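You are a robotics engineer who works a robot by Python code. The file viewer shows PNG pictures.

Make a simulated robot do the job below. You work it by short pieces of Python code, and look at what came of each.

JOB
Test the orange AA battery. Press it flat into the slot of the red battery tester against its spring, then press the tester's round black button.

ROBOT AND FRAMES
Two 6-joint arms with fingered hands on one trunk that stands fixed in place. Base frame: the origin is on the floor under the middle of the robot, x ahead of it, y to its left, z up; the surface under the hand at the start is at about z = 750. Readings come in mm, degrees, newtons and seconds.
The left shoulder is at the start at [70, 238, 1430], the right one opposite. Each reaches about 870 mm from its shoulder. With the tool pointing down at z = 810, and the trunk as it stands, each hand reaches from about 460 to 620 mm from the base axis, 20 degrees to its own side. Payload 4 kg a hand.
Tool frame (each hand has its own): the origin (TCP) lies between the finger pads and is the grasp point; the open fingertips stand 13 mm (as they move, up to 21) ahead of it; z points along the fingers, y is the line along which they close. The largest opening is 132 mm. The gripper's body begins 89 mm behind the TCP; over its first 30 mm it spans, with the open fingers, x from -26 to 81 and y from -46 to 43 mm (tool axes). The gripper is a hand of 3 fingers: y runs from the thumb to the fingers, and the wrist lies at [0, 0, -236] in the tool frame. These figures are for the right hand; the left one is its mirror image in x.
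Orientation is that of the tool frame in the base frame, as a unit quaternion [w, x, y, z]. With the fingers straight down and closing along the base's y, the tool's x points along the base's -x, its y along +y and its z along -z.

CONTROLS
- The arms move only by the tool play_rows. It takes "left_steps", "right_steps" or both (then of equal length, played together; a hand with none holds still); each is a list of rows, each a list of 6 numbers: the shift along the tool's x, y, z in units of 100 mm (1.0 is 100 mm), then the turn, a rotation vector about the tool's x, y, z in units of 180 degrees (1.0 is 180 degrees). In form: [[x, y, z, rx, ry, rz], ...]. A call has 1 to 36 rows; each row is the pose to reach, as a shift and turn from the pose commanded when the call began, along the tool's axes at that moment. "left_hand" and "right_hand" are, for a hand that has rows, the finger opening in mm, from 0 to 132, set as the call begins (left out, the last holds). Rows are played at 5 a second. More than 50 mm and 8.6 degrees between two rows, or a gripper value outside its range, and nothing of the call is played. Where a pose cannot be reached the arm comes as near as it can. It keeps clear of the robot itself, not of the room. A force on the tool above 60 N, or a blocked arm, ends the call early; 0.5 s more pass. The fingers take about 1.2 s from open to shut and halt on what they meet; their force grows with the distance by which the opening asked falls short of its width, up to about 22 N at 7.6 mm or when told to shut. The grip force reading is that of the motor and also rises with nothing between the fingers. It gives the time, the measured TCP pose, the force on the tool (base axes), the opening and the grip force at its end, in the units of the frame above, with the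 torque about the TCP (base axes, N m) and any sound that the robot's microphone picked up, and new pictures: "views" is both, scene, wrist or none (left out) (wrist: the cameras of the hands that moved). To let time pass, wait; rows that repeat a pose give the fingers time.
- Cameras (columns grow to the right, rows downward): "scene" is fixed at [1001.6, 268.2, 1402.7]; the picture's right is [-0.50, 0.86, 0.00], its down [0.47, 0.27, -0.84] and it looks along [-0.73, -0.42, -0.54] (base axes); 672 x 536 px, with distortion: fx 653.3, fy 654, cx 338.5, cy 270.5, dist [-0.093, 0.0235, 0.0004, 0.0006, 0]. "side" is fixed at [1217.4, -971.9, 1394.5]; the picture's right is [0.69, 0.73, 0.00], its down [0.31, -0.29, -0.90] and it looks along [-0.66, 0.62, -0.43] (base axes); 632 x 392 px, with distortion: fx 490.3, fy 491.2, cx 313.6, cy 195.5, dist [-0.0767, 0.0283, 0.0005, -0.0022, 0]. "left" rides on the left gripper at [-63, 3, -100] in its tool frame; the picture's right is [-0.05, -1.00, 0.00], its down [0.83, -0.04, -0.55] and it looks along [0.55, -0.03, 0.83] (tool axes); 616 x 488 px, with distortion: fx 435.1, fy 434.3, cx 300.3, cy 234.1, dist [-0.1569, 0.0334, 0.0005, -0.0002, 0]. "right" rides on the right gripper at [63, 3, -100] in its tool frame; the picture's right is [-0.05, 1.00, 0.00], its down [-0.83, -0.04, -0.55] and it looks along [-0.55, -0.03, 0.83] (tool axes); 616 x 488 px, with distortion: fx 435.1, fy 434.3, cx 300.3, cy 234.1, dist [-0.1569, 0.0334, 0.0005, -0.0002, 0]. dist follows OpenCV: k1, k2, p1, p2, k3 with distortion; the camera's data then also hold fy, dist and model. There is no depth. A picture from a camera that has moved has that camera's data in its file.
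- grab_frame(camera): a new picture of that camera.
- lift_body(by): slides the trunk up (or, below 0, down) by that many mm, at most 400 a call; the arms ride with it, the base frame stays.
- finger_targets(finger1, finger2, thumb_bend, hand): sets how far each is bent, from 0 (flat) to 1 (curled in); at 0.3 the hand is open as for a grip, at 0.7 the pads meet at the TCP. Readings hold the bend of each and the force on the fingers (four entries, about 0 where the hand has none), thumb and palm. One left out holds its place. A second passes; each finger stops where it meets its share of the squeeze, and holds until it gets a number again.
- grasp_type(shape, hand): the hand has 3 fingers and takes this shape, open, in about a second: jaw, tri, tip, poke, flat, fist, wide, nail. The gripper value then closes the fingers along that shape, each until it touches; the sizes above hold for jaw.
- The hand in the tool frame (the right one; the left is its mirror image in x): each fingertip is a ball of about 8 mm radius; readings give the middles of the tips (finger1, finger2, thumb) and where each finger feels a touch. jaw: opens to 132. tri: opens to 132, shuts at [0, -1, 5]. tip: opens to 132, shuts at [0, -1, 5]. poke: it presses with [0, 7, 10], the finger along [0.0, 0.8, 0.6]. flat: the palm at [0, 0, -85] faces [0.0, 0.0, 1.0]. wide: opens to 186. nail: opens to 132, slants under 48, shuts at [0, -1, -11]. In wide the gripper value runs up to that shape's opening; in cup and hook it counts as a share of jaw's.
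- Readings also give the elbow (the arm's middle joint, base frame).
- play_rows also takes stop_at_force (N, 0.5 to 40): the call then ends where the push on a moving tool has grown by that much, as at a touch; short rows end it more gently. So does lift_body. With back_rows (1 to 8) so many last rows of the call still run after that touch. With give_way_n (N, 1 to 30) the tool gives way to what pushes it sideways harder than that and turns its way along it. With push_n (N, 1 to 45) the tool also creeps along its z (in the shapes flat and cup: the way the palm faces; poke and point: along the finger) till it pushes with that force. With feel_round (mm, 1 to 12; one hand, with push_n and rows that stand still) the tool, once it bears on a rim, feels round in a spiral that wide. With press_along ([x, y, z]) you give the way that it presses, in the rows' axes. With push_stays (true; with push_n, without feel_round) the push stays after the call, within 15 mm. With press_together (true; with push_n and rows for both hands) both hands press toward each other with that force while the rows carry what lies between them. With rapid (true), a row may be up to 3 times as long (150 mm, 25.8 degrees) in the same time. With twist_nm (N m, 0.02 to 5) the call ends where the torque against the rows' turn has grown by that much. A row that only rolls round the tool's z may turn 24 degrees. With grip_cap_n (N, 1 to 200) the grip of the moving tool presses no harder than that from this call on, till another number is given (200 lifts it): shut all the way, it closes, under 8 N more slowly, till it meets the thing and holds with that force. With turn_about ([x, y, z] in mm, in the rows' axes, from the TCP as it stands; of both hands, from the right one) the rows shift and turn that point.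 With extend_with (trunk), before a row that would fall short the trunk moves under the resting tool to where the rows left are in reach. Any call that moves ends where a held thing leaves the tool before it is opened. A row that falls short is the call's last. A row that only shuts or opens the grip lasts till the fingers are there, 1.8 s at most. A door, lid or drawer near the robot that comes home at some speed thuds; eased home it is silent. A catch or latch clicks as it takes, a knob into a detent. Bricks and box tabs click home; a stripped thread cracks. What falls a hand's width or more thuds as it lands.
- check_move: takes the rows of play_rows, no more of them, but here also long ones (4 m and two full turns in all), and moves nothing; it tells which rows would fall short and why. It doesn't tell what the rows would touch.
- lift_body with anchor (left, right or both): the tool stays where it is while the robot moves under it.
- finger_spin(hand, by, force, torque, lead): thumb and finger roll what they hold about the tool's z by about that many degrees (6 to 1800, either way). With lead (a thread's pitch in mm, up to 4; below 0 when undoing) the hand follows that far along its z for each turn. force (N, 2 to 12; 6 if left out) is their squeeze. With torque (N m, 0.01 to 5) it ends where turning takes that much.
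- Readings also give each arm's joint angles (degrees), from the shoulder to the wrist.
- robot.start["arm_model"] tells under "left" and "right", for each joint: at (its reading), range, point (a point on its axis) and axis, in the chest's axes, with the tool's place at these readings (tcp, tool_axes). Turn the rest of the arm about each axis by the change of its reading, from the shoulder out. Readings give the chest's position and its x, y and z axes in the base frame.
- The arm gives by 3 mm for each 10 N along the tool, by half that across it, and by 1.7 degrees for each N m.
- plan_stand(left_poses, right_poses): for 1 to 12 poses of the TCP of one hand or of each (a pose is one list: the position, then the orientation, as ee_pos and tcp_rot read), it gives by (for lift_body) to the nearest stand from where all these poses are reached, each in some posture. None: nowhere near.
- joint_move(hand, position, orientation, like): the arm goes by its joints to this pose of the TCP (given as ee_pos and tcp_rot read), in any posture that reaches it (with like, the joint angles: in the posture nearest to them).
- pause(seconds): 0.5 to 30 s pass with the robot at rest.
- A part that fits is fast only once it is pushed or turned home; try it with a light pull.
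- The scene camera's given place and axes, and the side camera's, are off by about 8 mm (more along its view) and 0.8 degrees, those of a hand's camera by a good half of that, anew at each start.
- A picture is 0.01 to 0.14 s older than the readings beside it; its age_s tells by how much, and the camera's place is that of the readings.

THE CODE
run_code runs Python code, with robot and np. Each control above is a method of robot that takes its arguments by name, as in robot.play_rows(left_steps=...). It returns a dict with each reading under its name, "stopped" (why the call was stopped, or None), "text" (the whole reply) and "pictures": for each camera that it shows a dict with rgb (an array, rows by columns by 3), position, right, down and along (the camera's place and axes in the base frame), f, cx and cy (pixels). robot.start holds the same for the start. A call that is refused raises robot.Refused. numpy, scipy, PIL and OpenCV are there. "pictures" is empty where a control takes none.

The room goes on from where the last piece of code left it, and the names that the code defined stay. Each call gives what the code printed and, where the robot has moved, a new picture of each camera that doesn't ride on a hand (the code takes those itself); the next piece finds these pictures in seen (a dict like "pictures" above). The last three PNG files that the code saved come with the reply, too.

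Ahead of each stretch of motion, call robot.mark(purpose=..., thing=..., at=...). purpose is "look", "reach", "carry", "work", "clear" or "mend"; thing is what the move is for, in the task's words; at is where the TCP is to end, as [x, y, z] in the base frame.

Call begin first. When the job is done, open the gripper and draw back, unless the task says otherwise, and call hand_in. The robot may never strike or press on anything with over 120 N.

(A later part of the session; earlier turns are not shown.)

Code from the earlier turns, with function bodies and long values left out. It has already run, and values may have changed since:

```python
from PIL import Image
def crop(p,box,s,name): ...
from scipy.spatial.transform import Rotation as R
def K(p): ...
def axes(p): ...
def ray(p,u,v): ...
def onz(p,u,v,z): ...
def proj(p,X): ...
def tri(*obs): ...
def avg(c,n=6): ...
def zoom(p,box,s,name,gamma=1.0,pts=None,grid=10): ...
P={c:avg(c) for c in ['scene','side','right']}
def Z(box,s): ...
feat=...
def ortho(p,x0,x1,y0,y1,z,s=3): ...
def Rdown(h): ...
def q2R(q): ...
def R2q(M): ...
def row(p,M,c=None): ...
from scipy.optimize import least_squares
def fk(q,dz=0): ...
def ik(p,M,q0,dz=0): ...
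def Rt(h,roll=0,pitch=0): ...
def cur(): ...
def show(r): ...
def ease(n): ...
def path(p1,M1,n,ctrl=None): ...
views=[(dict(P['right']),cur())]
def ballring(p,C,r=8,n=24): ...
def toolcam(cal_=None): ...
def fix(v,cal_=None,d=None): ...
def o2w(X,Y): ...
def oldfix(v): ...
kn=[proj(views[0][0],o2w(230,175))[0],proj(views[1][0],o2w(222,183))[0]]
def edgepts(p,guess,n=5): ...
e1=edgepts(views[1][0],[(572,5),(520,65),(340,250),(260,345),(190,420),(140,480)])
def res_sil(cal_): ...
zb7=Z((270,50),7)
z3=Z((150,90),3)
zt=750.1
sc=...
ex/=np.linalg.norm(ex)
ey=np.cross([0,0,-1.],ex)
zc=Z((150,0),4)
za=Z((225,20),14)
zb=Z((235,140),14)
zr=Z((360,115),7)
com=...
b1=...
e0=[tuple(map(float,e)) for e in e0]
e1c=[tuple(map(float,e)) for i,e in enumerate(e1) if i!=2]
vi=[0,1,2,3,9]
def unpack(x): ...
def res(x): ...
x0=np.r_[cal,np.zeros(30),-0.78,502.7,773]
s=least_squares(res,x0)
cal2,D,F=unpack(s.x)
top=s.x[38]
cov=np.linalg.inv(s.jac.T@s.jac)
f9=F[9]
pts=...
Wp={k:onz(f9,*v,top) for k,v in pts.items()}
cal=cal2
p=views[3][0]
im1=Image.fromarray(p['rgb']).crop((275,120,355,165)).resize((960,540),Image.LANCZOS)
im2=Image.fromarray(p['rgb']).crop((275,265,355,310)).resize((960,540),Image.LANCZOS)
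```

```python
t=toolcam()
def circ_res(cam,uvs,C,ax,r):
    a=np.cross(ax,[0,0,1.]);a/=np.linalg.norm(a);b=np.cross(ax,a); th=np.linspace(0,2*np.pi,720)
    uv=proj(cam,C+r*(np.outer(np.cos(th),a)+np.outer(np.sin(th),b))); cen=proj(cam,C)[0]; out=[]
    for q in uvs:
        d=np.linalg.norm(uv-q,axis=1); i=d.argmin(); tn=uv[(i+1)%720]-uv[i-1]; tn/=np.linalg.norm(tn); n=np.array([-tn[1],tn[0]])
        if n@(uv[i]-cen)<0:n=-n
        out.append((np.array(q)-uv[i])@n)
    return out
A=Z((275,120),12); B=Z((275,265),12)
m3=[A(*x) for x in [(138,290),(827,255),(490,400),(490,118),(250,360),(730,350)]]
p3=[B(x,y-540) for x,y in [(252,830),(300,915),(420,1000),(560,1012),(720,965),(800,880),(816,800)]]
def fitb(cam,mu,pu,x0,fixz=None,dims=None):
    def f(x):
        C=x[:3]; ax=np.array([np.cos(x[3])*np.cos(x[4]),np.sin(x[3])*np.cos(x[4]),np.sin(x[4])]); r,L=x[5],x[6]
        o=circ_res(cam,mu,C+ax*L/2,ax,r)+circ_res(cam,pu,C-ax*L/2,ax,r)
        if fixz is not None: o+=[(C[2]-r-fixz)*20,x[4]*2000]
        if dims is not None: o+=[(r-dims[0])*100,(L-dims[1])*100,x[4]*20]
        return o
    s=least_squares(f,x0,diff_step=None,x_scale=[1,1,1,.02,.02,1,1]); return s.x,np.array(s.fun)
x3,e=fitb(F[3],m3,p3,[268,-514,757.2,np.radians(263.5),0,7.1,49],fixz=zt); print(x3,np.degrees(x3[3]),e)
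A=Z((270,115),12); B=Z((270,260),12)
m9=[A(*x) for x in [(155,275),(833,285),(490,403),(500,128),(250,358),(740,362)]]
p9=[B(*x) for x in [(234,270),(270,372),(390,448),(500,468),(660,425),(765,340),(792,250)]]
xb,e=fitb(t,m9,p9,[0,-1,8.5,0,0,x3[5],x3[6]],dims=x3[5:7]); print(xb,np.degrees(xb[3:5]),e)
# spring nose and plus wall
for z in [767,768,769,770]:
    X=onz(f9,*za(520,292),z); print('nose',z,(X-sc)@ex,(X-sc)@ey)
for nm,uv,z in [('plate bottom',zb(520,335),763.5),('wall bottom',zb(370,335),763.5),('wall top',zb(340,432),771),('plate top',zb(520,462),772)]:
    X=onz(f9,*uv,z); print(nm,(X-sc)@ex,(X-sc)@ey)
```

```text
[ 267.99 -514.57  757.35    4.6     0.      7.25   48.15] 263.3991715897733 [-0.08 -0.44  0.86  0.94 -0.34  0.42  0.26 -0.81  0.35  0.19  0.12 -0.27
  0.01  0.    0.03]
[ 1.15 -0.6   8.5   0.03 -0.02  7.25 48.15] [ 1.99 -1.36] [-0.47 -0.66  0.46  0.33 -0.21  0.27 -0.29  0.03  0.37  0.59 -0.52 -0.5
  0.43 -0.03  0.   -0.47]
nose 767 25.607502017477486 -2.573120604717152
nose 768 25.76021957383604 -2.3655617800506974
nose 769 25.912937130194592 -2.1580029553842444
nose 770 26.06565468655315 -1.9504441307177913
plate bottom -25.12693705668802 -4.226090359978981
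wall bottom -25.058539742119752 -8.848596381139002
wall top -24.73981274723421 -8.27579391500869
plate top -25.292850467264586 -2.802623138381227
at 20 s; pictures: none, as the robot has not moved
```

```python
hd=315.1
slot=sc+1.65*ex-2.1*ey; slot[2]=772.0; print(slot)
EX=Rdown(hd)[:,0]; EY=Rdown(hd)[:,1]
bc=np.array([0.8,-0.6,8.5]); byaw=1.9; bpitch=0.6
Rb=R.from_euler('zy',[byaw,bpitch],degrees=True).as_matrix()   # battery frame in tool frame
Rgoal=Rt(hd,6.0)@Rb.T
def tcp_for(C): return np.array(C)-Rgoal@bc
goal=tcp_for(slot+[0,0,7.25+6])
c=cur(); off=c['p']-f9['tcp']; print(off,goal)
rows=path(goal+off,Rgoal,8,ctrl=[goal+[0,0,25]])
chk=robot.check_move(right_steps=rows+[row(goal+off-[0,0,10],Rgoal,c)])['text']; print(chk)
if 'fall short' not in chk:
    show(robot.play_rows(right_steps=rows))
    p=avg('right',8); views.append((p,cur())); f10=fix(views[-1]); print(len(views)-1,f10['tcp'])
    pts=[slot+a*EX+b*EY for a in (-27.1,27.1) for b in (-9.5,9.5)]
    zoom(p,(150,40,480,350),3,'a.png',0.8,grid=20,pts=proj(f10,pts))
    zoom(p,(255,85,365,165),10,'b.png',0.7)
```

```text
[ 501.69 -346.63  772.  ]
[ 1.   -0.31  0.69] [ 500.14 -347.21  793.65]
every row is in reach
right fingertips at the last pose, as now bent (base frame): [[500.0, -365.0, 778.0], [483.0, -348.0, 778.0], [510.0, -337.0, 782.0]]
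t 22.2 stopped None pos [ 498.5 -347.2  795. ] head 316.8 z [  6.84   8.03 -99.44]
   right_wrist_force [0.1, -0.9, -1.0]
   right_torque [-0.01, -0.03, 0.01]
   right_grip_width 10.1
   right_gripper_force 7.6
   right_fingertips [[12.6, 13.2, 4.8], [-11.9, 12.0, 4.9], [-0.6, -14.3, 4.3]]
   right_finger forces [2.8, 3.3, 0.0, 0.0, 5.7, 0.0]
   right_bend [0.67, 0.68, 0.66]
   right_joint angles [16.6, 14.4, 0.0, 57.5, -160.2, 71.8, -56.3]
   chest position [3.8, -0.8, 1428.5]
  > right_touch: [[11.8, 6.6, 6.1], [-10.6, 5.6, 5.9], [0.6, -8.0, 6.1]]
  > right joints allow a turn about the tool's z of: [230.0, -110.0]
10 [ 498.55 -346.81  794.63]
at 22 s; pictures: scene, side, a.png, b.png
```

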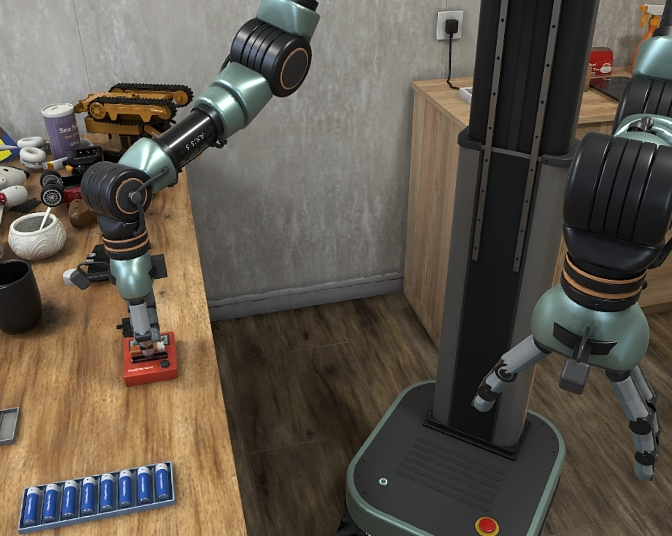

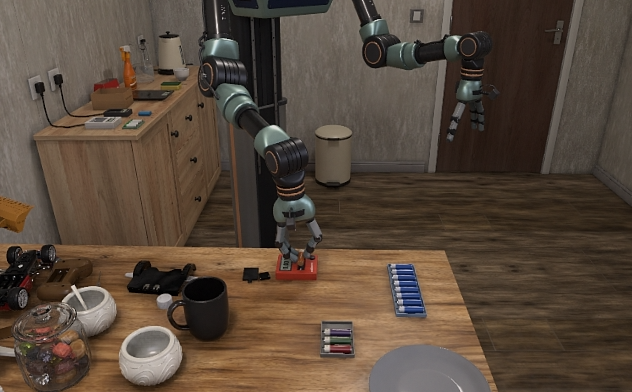

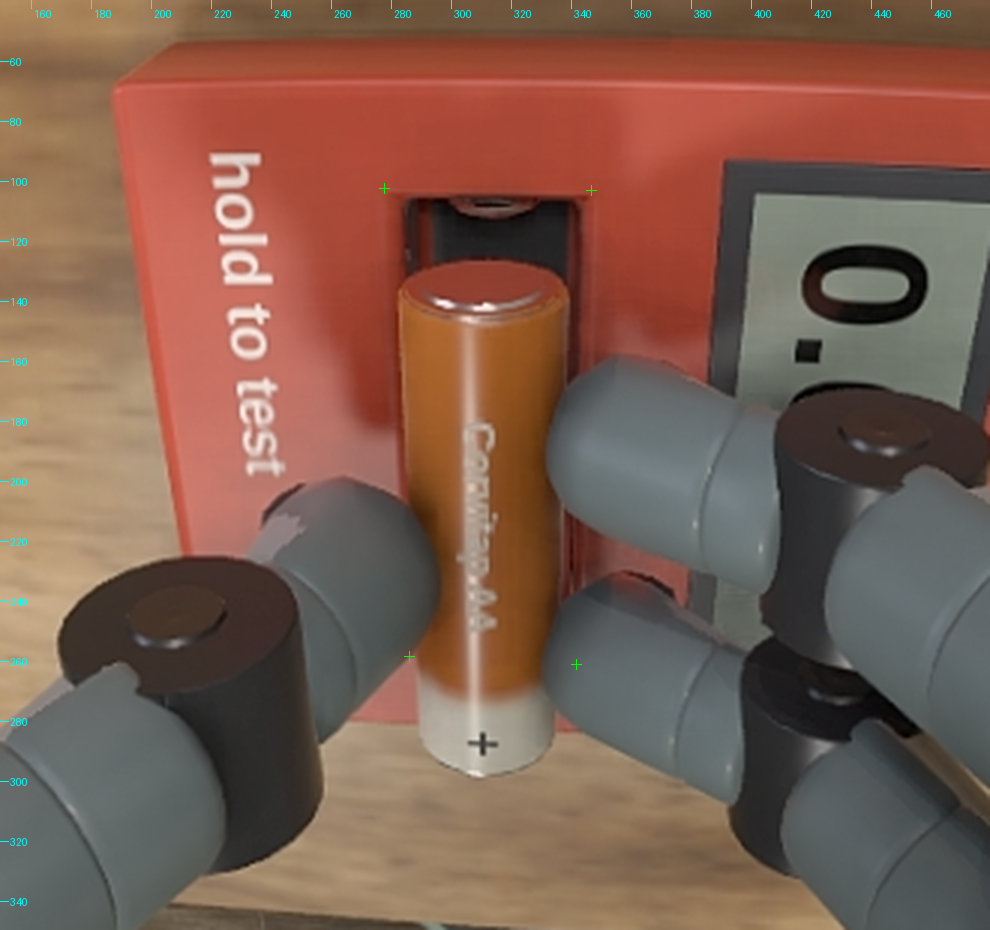

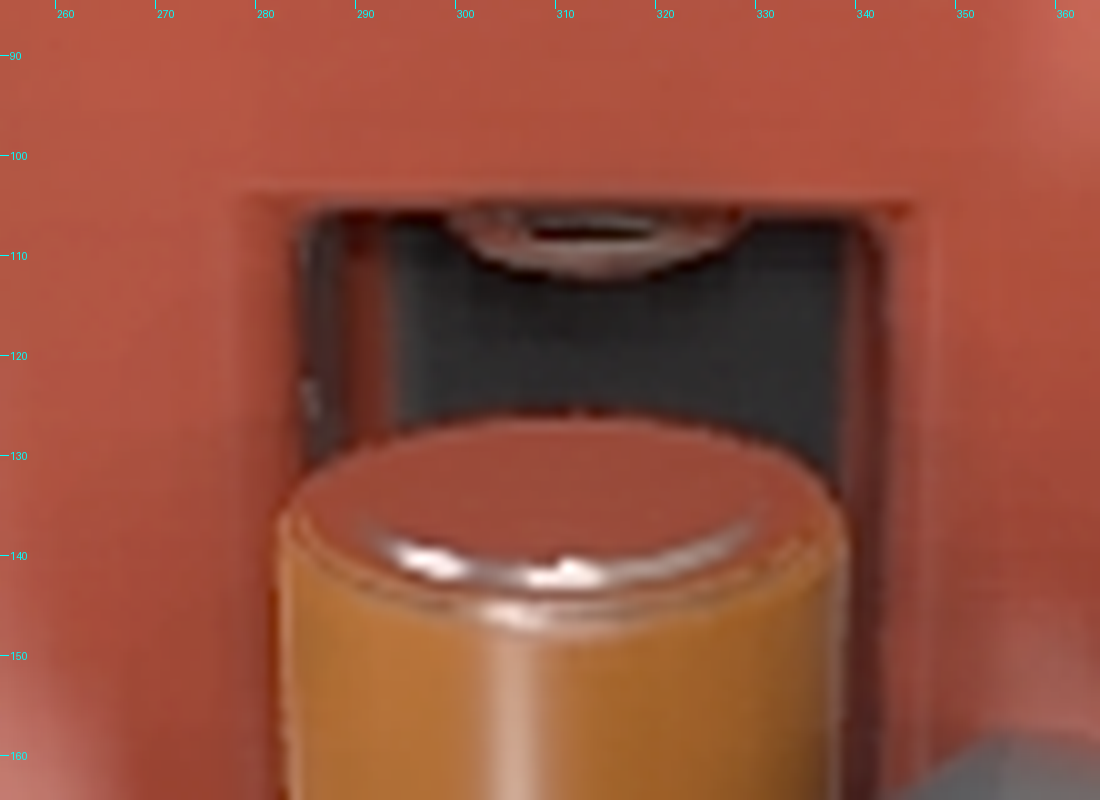

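```python
def S(X): d=np.array(X)-slot; return np.array([d@EX,d@EY,d[2]])
# tester model (slot frame) from view 9
model={k:S(Wp[k]) for k in ['out_bm','out_dm','btn_minus','disp_bm']}
model['in_bm']=S(onz(f9,*com['in_bm'][1],772.5)); model['dot']=S(onz(f9,*com['dot'][1],772.5)); model['btn_plus']=S(Wp['btn_plus'])
A=Z((150,40),3); B=Z((255,85),10)
obs={'out_bm':B(232,185),'out_dm':B(925,197),'btn_minus':A(115,88),'disp_bm':A(724,159),'in_bm':A(755,193),'dot':A(808,351)}
for k in obs:
    X=onz(f10,*obs[k],772+model[k][2]); print(k,model[k],S(X)-model[k])
for uv in [A(350,722),A(575,731)]: print('plus edge',S(onz(f10,*uv,772)),model['btn_plus'])
Cb=f10['tcp']+f10['Rt']@bc; ax=f10['Rt']@Rb[:,0]; print('battery',S(Cb),ax@EY,ax[2])
for z in [767,769]: print(S(onz(f10,*B(595,280),z)))
```

```text
out_bm [27.31 -9.63  0.1 ] [-0.36  0.18  0.  ]
out_dm [27.11  9.32  0.1 ] [-0.29  0.3   0.  ]
btn_minus [ 37.64 -34.37   0.1 ] [-0.74  0.37  0.  ]
disp_bm [30.79 21.37  0.1 ] [-0.47 -0.12  0.  ]
in_bm [27.86 24.1   0.5 ] [-0.47  0.1   0.  ]
dot [12.62 30.58  0.5 ] [-0.5  -0.01  0.  ]
plus edge [-37.34 -17.21   0.  ] [-37.1  -34.57   0.1 ]
plus edge [-36.94   9.56   0.  ] [-37.1  -34.57   0.1 ]
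battery [-1.39  0.83 14.24] 0.0050468414723623956 0.0008864205070089997
[22.61  0.14 -5.  ]
[23.28  0.31 -3.  ]
at 22 s; pictures: none, as the robot has not moved
```

```python
c=cur(); lat=1.0*EX-0.6*EY
rows=[row(c['p']+lat*min(1,(i+1)/2)+[0,0,-z],c['R'],c) for i,z in enumerate([1.5,3,4.5,5.7,6.9,8.1,9.3,10.5])]
show(robot.play_rows(right_steps=rows,stop_at_force=2.0))
p=avg('right',8); views.append((p,cur())); f11=fix(views[-1]); print(len(views)-1,f11['tcp'])
Cb=f11['tcp']+f11['Rt']@bc; print('battery',S(Cb))
pts=[slot+a*EX+b*EY for a in (-27.1,27.1) for b in (-9.5,9.5)]
zoom(p,(150,40,480,350),3,'a.png',0.8,grid=20,pts=proj(f11,pts))
zoom(p,(255,85,365,165),10,'b.png',0.7)
```

```text
t 24.5 stopped stopped in row 8 (right hand): the force on the tool changed by as much as was asked; the commanded pose now lies on the row's line, as far along as the tool got pos [ 501.  -346.6  785.8] head 316.8 z [  6.73   8.29 -99.43]
   right_wrist_force [0.1, 0.0, 1.7]
   right_torque [0.02, -0.01, -0.01]
   right_grip_width 10.1
   right_gripper_force 7.7
   right_fingertips [[12.6, 13.2, 4.8], [-11.9, 12.0, 4.9], [-0.6, -14.3, 4.3]]
   right_finger forces [2.9, 4.2, 0.0, 0.1, 5.9, 0.0]
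   right_bend [0.67, 0.68, 0.66]
   right_joint angles [17.8, 14.0, 0.0, 54.2, -160.5, 69.7, -57.1]
   chest position [3.8, -0.7, 1428.5]
  > right_touch: [[11.6, 7.1, 6.2], [-11.1, 5.9, 8.3], [-0.2, -7.9, 6.0]]
  > right joints allow a turn about the tool's z of: [230.0, -110.0]
  > stopped in row 8 (right hand): the force on the tool changed by as much as was asked; the commanded pose now lies on the row's line, as far along as the tool got
11 [ 500.65 -346.4   786.17]
battery [-0.2  -0.95  5.78]
at 24 s; pictures: scene, side, a.png, b.png
```

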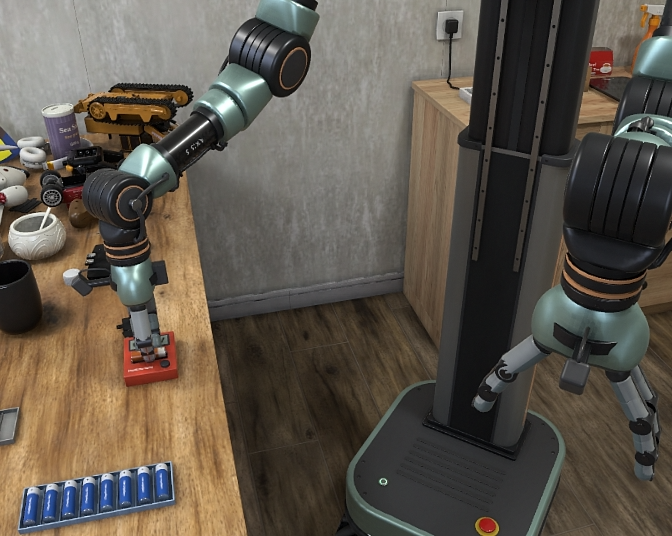

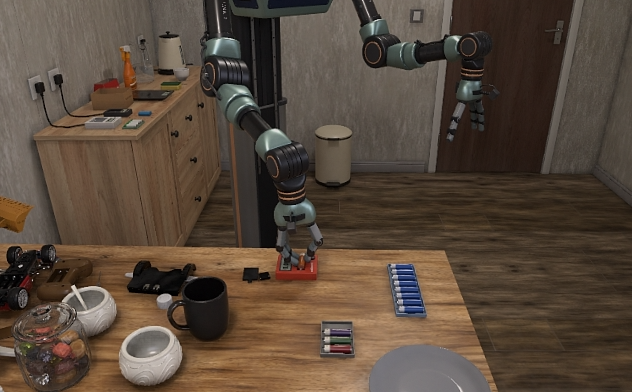

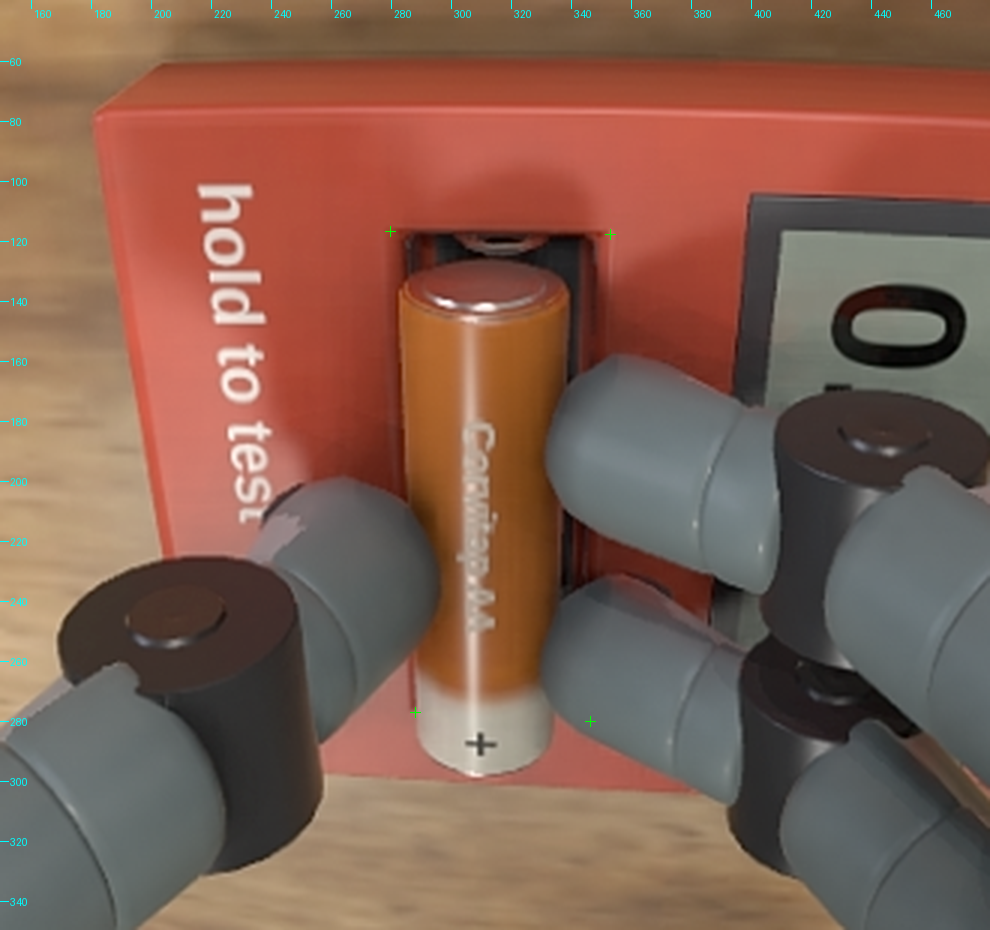

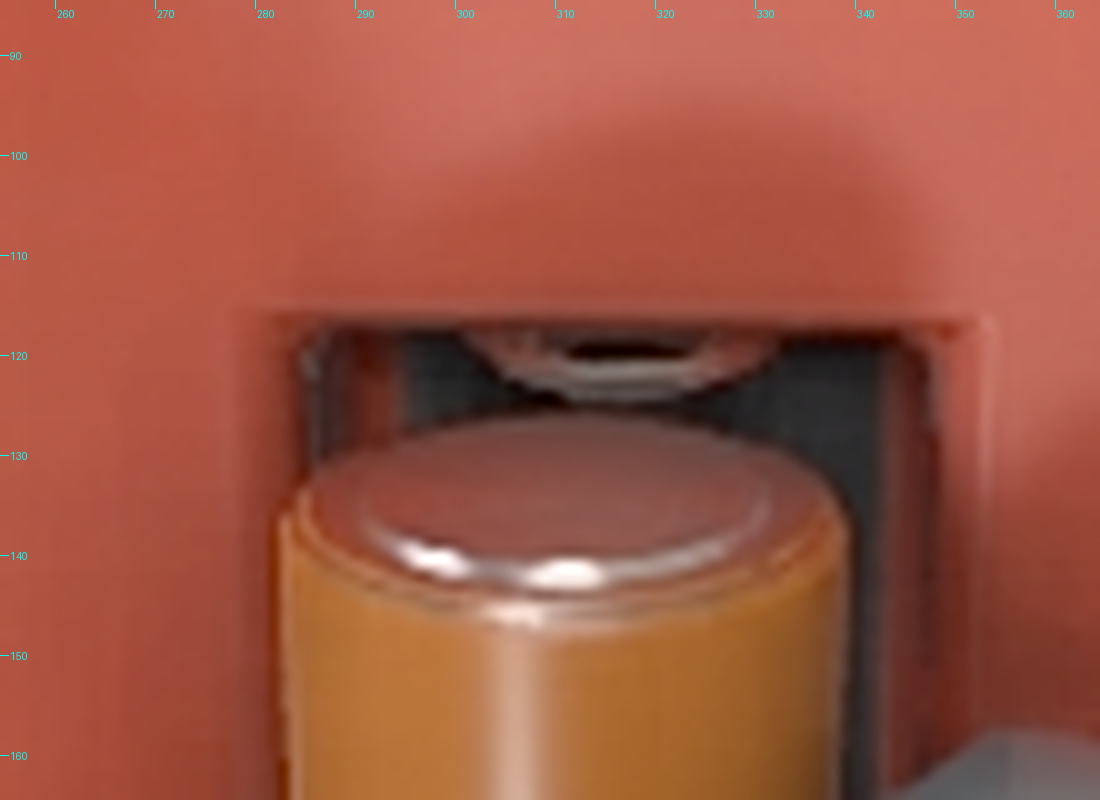

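```python
c=cur()
robot.mark(purpose='work',thing='orange AA battery, pressed flat into the slot',at=[501,-347,790])
rows=[row(c['p']+0.6*EY+[0,0,z],c['R'],c) for z in [0.3,0.5,1.0,5,11,14]]
show(robot.play_rows(right_steps=rows,right_hand=20))
p=avg('right',8); views.append((p,cur())); f12=fix(views[-1]); print(len(views)-1,f12['tcp'])
zoom(p,(150,40,480,350),3,'a.png',0.8,grid=20,pts=proj(f12,pts))
zoom(avg('scene'),(110,320,190,395),10,'b.png',0.7)
zoom(avg('side'),(265,235,330,290),14,'c.png',0.7)
```

```text
t 26.7 stopped None pos [ 500.1 -347.2  798.6] head 316.8 z [  6.73   8.29 -99.43]
   right_wrist_force [-0.4, 0.4, 0.4]
   right_torque [-0.02, -0.02, 0.01]
   right_grip_width 20.3
   right_gripper_force 0.1
   right_fingertips [[12.4, 17.9, 5.6], [-12.1, 17.5, 4.7], [0.4, -19.2, 4.0]]
   right_finger forces [0.1, 0.0, 0.0, 0.0, 0.0, 0.0]
   right_bend [0.64, 0.64, 0.64]
   right_joint angles [16.4, 14.6, 0.0, 58.6, -160.1, 72.6, -56.1]
   chest position [3.8, -0.9, 1428.5]
  > right joints allow a turn about the tool's z of: [220.0, -110.0]
12 [ 499.3  -347.18  798.49]
at 27 s; pictures: scene, side, a.png, b.png, c.png
```

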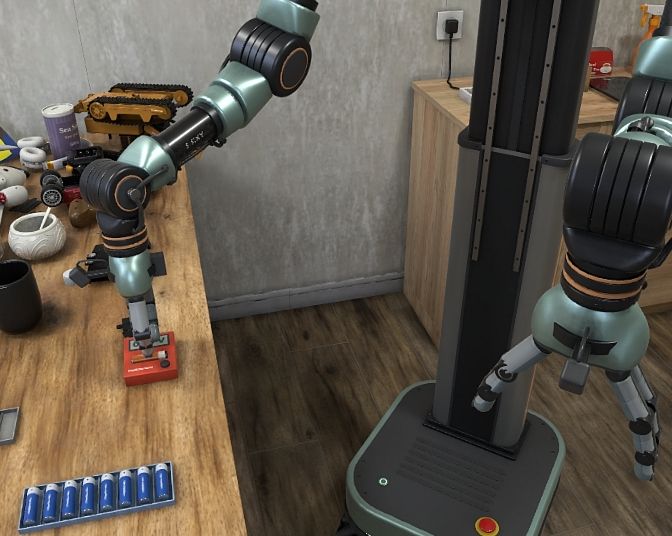

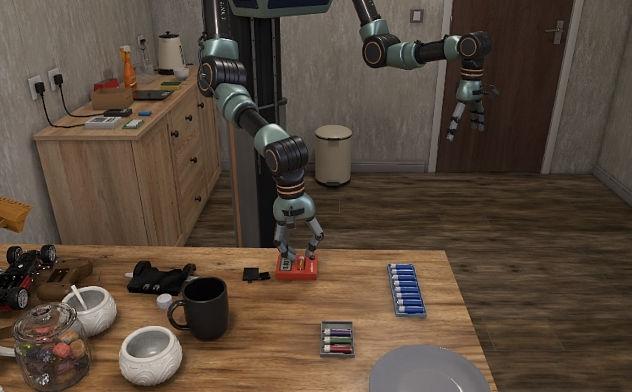

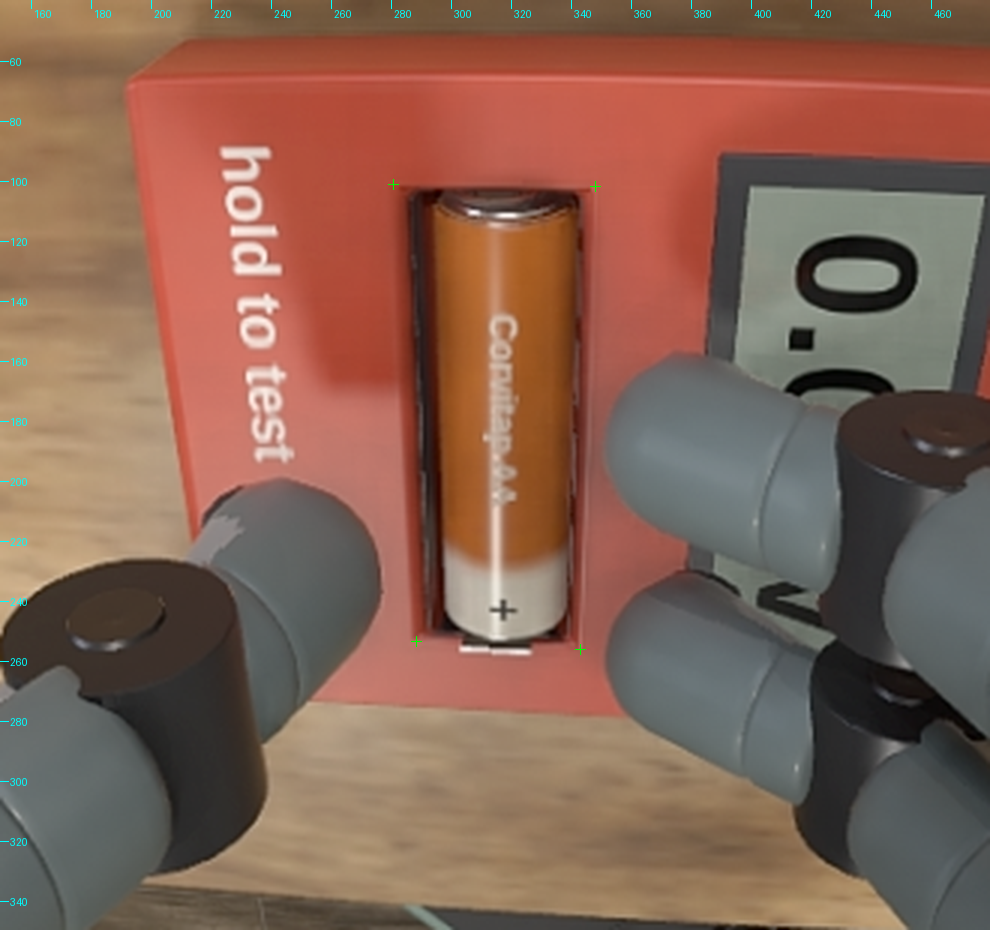

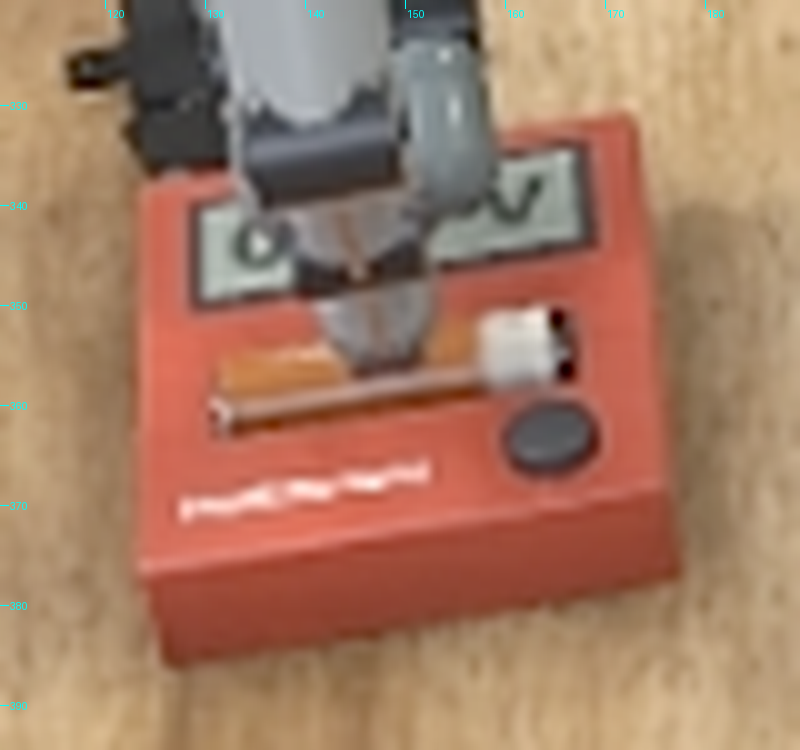

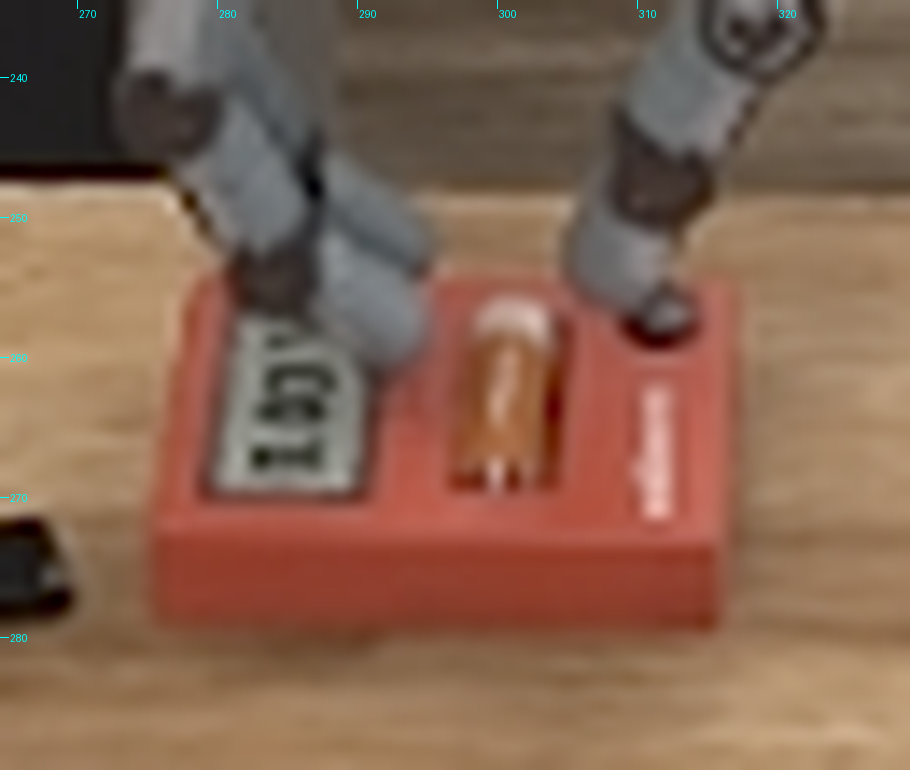

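```python
p=views[12][0]
zoom(p,(275,90,355,135),12,'a.png',0.6)
zoom(p,(275,220,355,265),12,'b.png',0.7)
A=Z((150,40),3)
ps=avg('scene',8); zoom(ps,(124,342,174,370),22,'c.png',0.7)
```

```text
at 27 s; pictures: a.png, b.png, c.png
```

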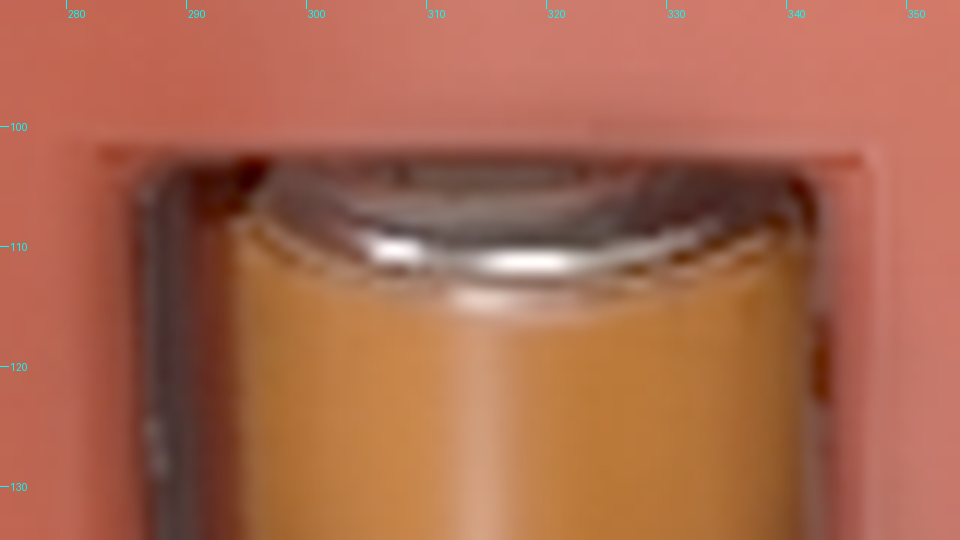

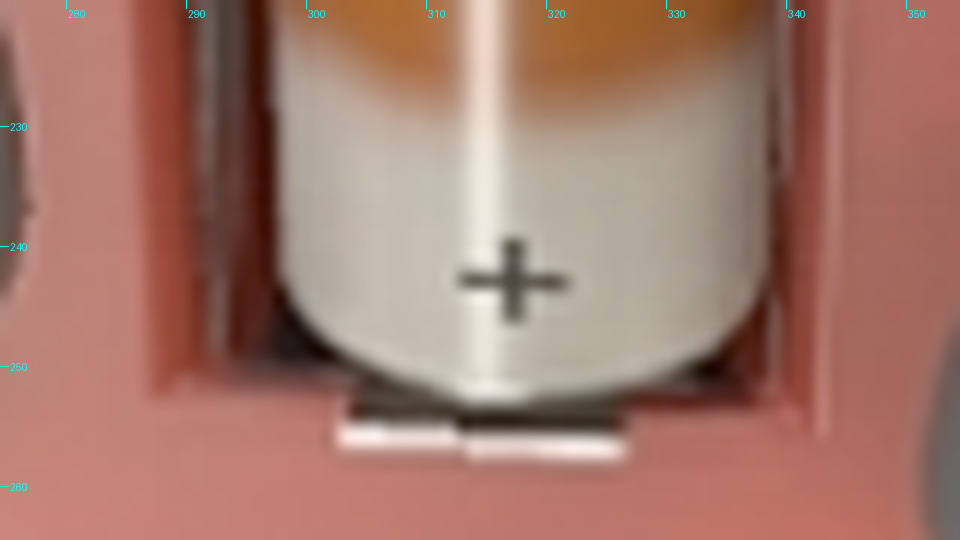

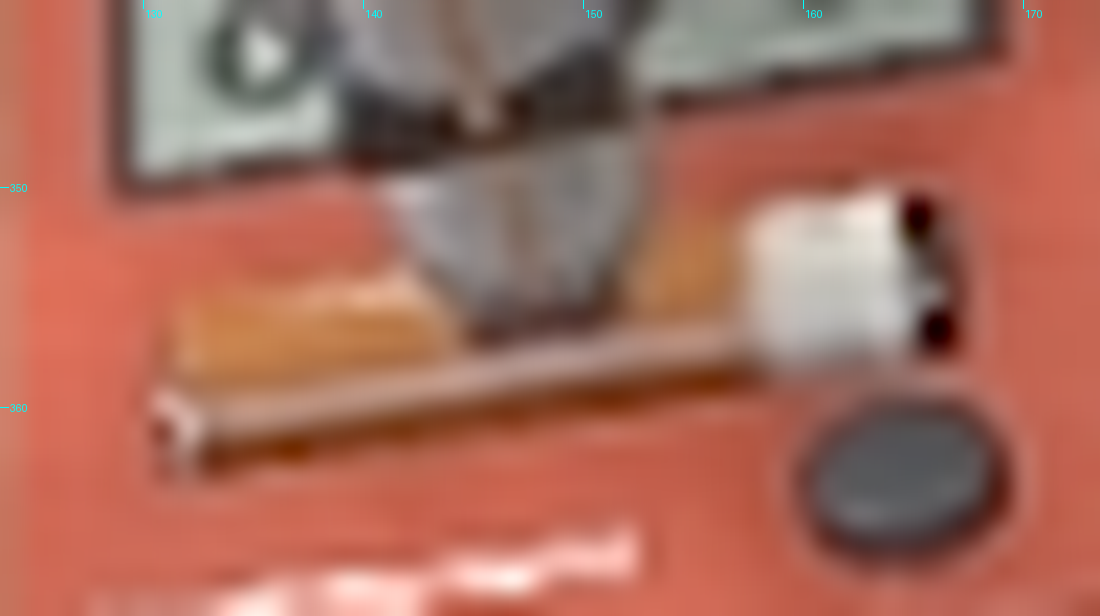

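```python
A=Z((275,90),12); B=Z((275,220),12)
m12=[A(*x) for x in [(230,222),(300,272),(400,305),(520,321),(650,305),(750,268),(812,232)]]
p12=[B(*x) for x in [(280,270),(310,335),(390,385),(500,404),(620,392),(720,352),(768,280)]]
for L in [(x3[5],x3[6])]:
    xx,e=fitb(f12,m12,p12,list(slot)+[np.radians(315),0,*L],dims=L); print(S(xx[:3]),np.degrees(xx[3:5]),e)
for z in [769,771,773,775]:
    print(z,'width minus',np.linalg.norm(onz(f12,*A(238,350),z)-onz(f12,*A(812,350),z)),'plus',np.linalg.norm(onz(f12,*B(276,150),z)-onz(f12,*B(772,150),z)))
for z in [776,778,780]:
    print(z,'top rim minus',S(onz(f12,*A(520,321),z)),'plus',S(onz(f12,*B(500,404),z)))
print(S(onz(f12,*A(520,148),772)),S(onz(f12,*B(480,458),772)),S(onz(f12,*B(150,400),772)))
btn=tri((F[0],*com['btn'][0]),(F[9],*com['btn'][1]))[0]; print(S(btn))
zc=Z((150,0),4); print([S(onz(f9,*zc(*u),775.5)) for u in [(187,660),(322,662),(260,724),(255,598)]])
```

```text
[-0.29  0.67 -4.53] [314.91  -0.16] [-0.19 -0.73  0.13  0.85  0.31 -0.7  -0.23 -0.18  0.09  0.22 -0.03 -0.17
  0.14 -0.11 -0.02  0.   -0.06]
769 width minus 14.152885446413768 plus 14.274382842626252
771 width minus 13.92414013212145 plus 14.043673832648903
773 width minus 13.695394817829172 plus 13.812964822671553
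775 width minus 13.466649503536853 plus 13.582255812694166
776 top rim minus [24.02  1.34  4.  ] plus [-23.42   0.57   4.  ]
778 top rim minus [24.71  1.5   6.  ] plus [-21.92   0.74   6.  ]
780 top rim minus [25.4   1.65  8.  ] plus [-20.42   0.91   8.  ]
[26.91  1.06  0.  ] [-28.43  -0.36   0.  ] [-26.86 -10.01   0.  ]
[-21.86 -23.63   3.48]
[array([-21.39, -30.52,   3.5 ]), array([-21.82, -16.4 ,   3.5 ]), array([-28.71, -23.98,   3.5 ]), array([-14.81, -22.26,   3.5 ])]
at 27 s; pictures: none, as the robot has not moved
```

```python
c=cur(); s0=S(f12['tcp']); print(s0)
lat=(0.5-s0[0])*EX+(2.5-s0[1])*EY
dz=[0.5,2,4.5,7,9,10.5,12,13.5,15,16.5,18,19.5,21]
rows=[row(c['p']+lat*min(1,(i+1)/3)+[0,0,-z],c['R'],c) for i,z in enumerate(dz)]
robot.mark(purpose='work',thing='orange AA battery, pressed flat into the slot',at=[500,-348,787])
show(robot.play_rows(right_steps=rows,right_hand=0,grip_cap_n=20,stop_at_force=12))
p=avg('right',8); views.append((p,cur())); f13=fix(views[-1]); print(len(views)-1,S(f13['tcp']))
zoom(p,(150,40,480,350),3,'a.png',0.8,grid=20,pts=proj(f13,pts))
zoom(avg('scene',8),(124,342,174,370),22,'c.png',0.7)
```

```text
[-1.31  2.07 26.49]
t 30.4 stopped stopped in row 13 (right hand): the force on the tool changed by as much as was asked; the commanded pose now lies on the row's line, as far along as the tool got pos [ 505.  -350.5  789.2] head 317.0 z [  7.41   8.46 -99.37]
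   right_wrist_force [0.5, 0.2, 3.0]
   right_torque [0.03, 0.03, -0.03]
   right_grip_width 0.0
   right_gripper_force 9.0
   right_fingertips [[12.3, 3.5, 3.6], [-12.6, 1.8, 3.3], [0.2, -3.5, 3.0]]
   right_finger forces [0.0, 0.0, 0.0, 0.0, 0.0, 0.0]
   right_bend [0.72, 0.72, 0.7]
   right_joint angles [18.2, 14.4, 0.0, 53.9, -160.0, 69.7, -57.5]
   chest position [3.4, -0.4, 1428.4]
  > right joints allow a turn about the tool's z of: [230.0, -110.0]
  > stopped in row 13 (right hand): the force on the tool changed by as much as was asked; the commanded pose now lies on the row's line, as far along as the tool got
13 [ 3.63  1.15 16.68]
at 32 s; pictures: scene, side, a.png, c.png
```

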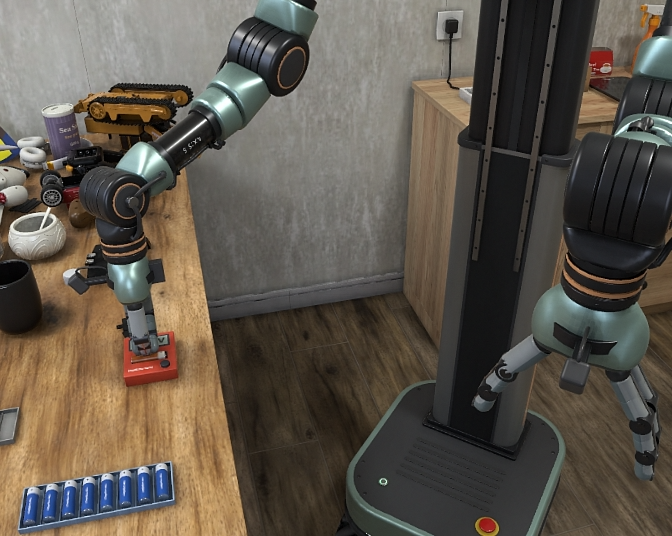

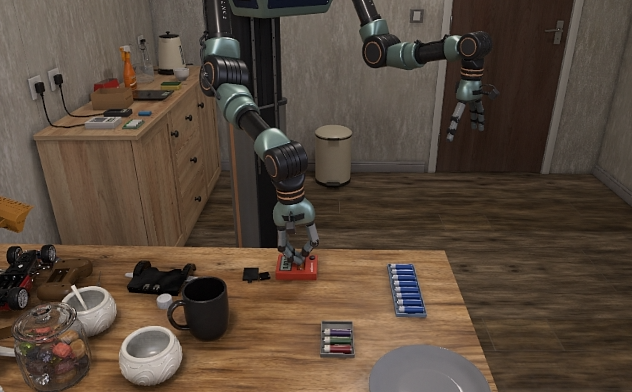

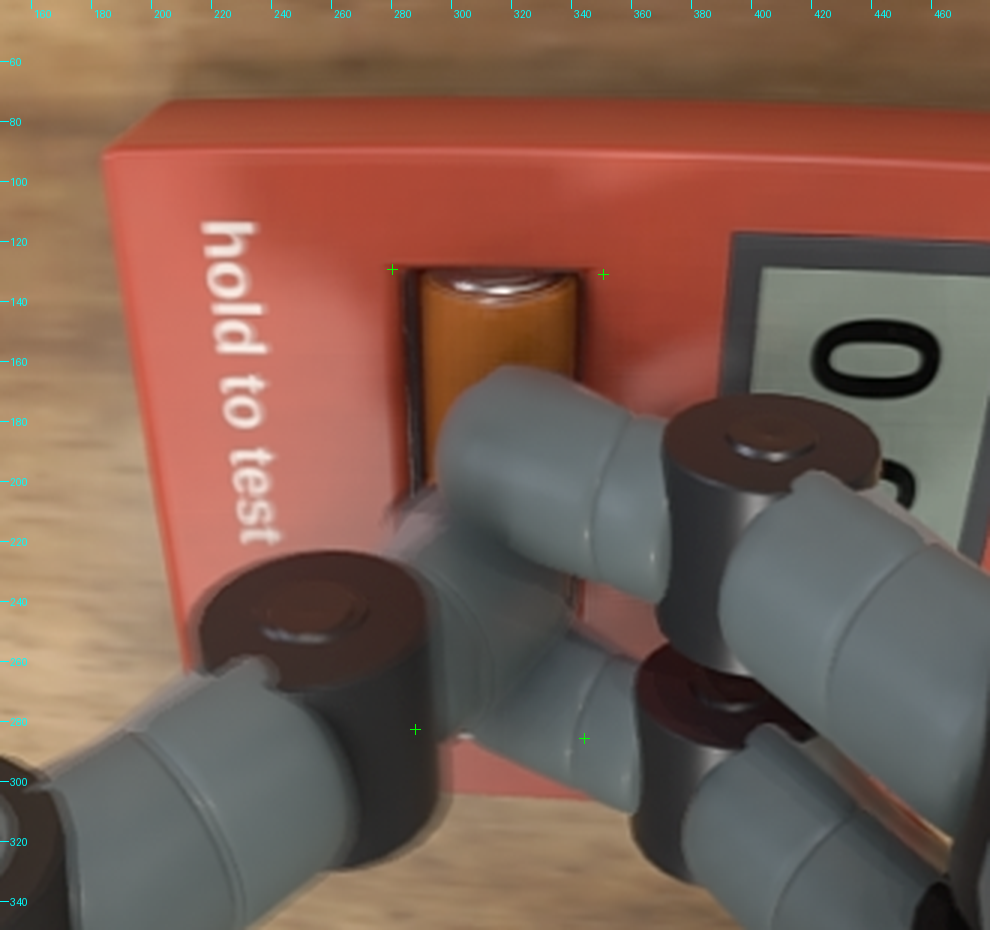

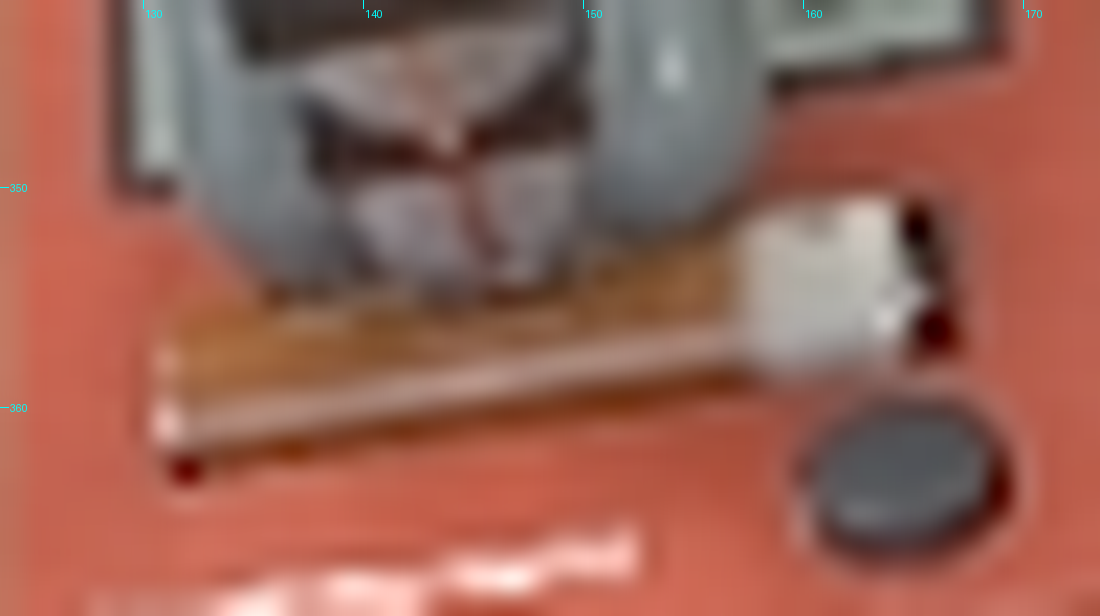

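```python
p=avg('right',8); views.append((p,cur())); f14=fix(views[-1])
zoom(p,(270,115,360,170),12,'a.png',0.6)
ps2=avg('scene',12)
def crop2(p,box,s): 
    a=(p['rgb'].astype(float)/255)**0.7*255; im=Image.fromarray(a.astype(np.uint8)).crop(box); return np.array(im.resize((im.width*s,im.height*s),Image.LANCZOS))
Image.fromarray(np.vstack([crop2(q,(124,346,174,368),18) for q in [P['scene'],ps,ps2]])).save('b.png')
print(robot.grab_frame(camera='right')['text'])
```

```text
taken
at 32 s; pictures: a.png, b.png
```

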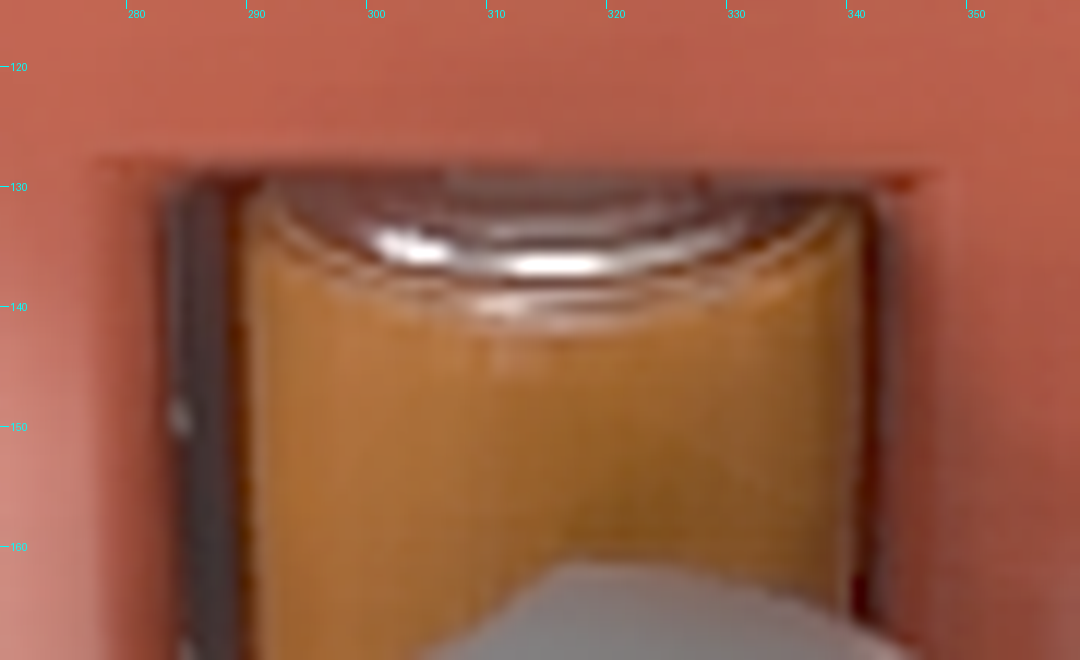

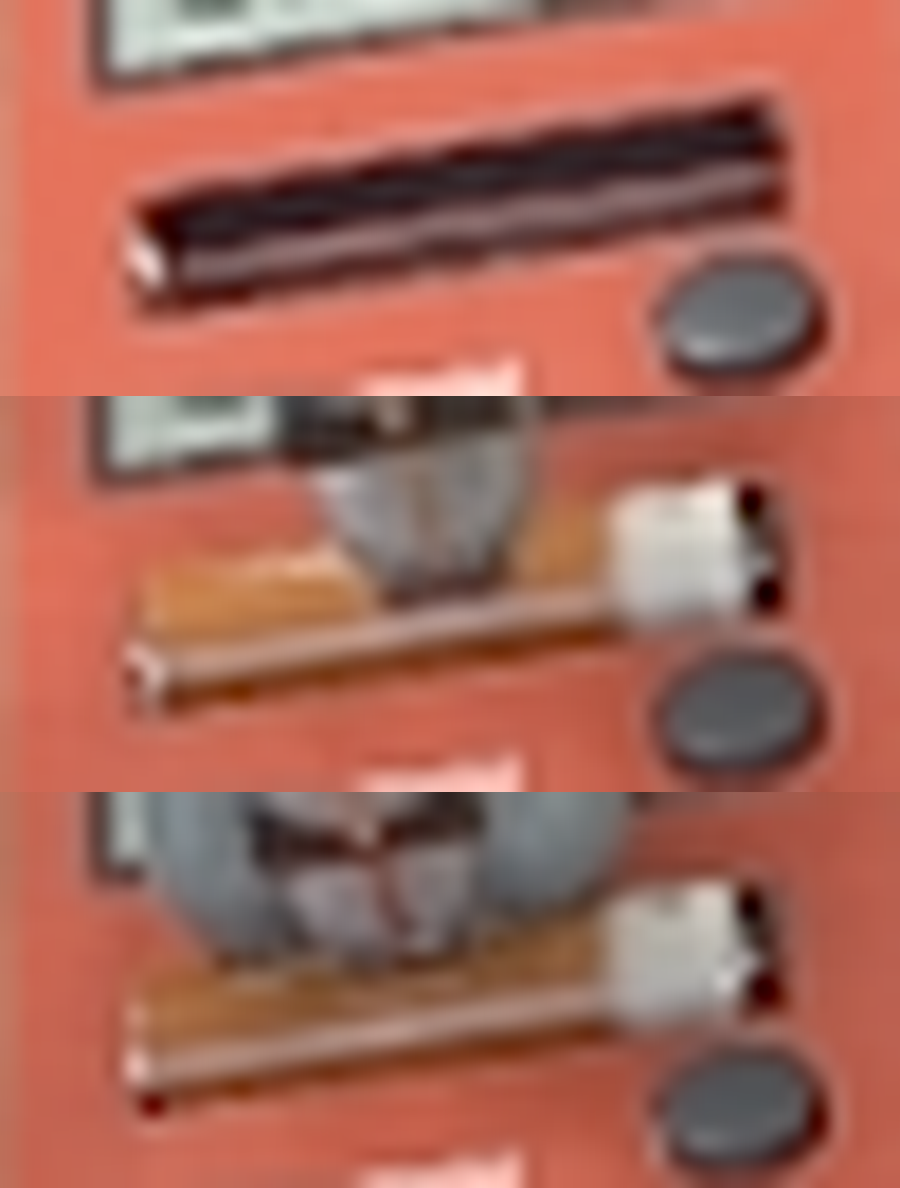

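```python
btn=slot-21.7*EX-23.4*EY+[0,0,3.0]
Rp=Rt(316,8)
goal=btn+[0,0,34]
rows=path(goal,Rp,7,ctrl=[cur()['p']+[0,0,25]])
chk=robot.check_move(right_steps=rows+[row(btn+[0,0,5],Rp,cur())])['text']; print(chk)
if 'fall short' not in chk:
    robot.mark(purpose='reach',thing="tester's round black button",at=[float(btn[0]),float(btn[1]),788])
    show(robot.play_rows(right_steps=rows))
    show(robot.grasp_type(shape='poke',hand='right'))
    p=avg('right',8); views.append((p,cur())); f15=fix(views[-1]); print(len(views)-1,S(f15['tcp']))
    zoom(p,(0,0,616,488),2,'a.png',0.8,grid=20,pts=proj(f15,pts+[btn]))
    zoom(avg('scene',8),(100,280,200,395),8,'b.png',0.7)
```

```text
every row is in reach
right fingertips at the last pose, as now bent (base frame): [[506.0, -324.0, 772.0], [489.0, -307.0, 772.0], [500.0, -313.0, 774.0]]
t 33.5 stopped None pos [ 497.9 -312.3  805.4] head 315.9 z [  9.23  10.03 -99.07]
   right_wrist_force [0.0, -0.6, 0.3]
   right_torque [0.01, -0.04, -0.03]
   right_grip_width 0.0
   right_gripper_force 20.5
   right_fingertips [[11.8, 2.9, 4.0], [-12.6, 1.8, 3.3], [-0.7, -1.7, 2.4]]
   right_finger forces [0.0, 0.0, 0.0, 0.2, 0.1, 0.0]
   right_bend [0.72, 0.72, 0.7]
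   right_joint angles [13.5, 11.7, 0.0, 64.9, -162.1, 74.0, -52.4]
   chest position [3.8, -0.7, 1428.5]
  > right joints allow a turn about the tool's z of: [220.0, -120.0]
t 35.2 stopped None pos [ 498.  -312.5  805.6] head 315.9 z [  9.23  10.03 -99.07]
   right_wrist_force [-0.3, -0.5, -0.3]
   right_torque [0.0, -0.03, 0.02]
   right_grip_width 0.0
   right_gripper_force 0.0
   right_fingertips [[11.7, 16.2, -18.3], [-11.6, 15.1, -17.6], [0.0, 26.4, -14.3]]
   right_finger forces [0.0, 0.0, 0.0, 0.0, 0.0, 0.1]
   right_bend [0.73, 0.73, 1.0]
   right_joint angles [13.5, 11.7, 0.0, 64.9, -162.0, 74.0, -52.4]
   chest position [3.8, -0.8, 1428.5]
15 [-26.8  -21.54  33.34]
at 35 s; pictures: scene, side, a.png, b.png
```

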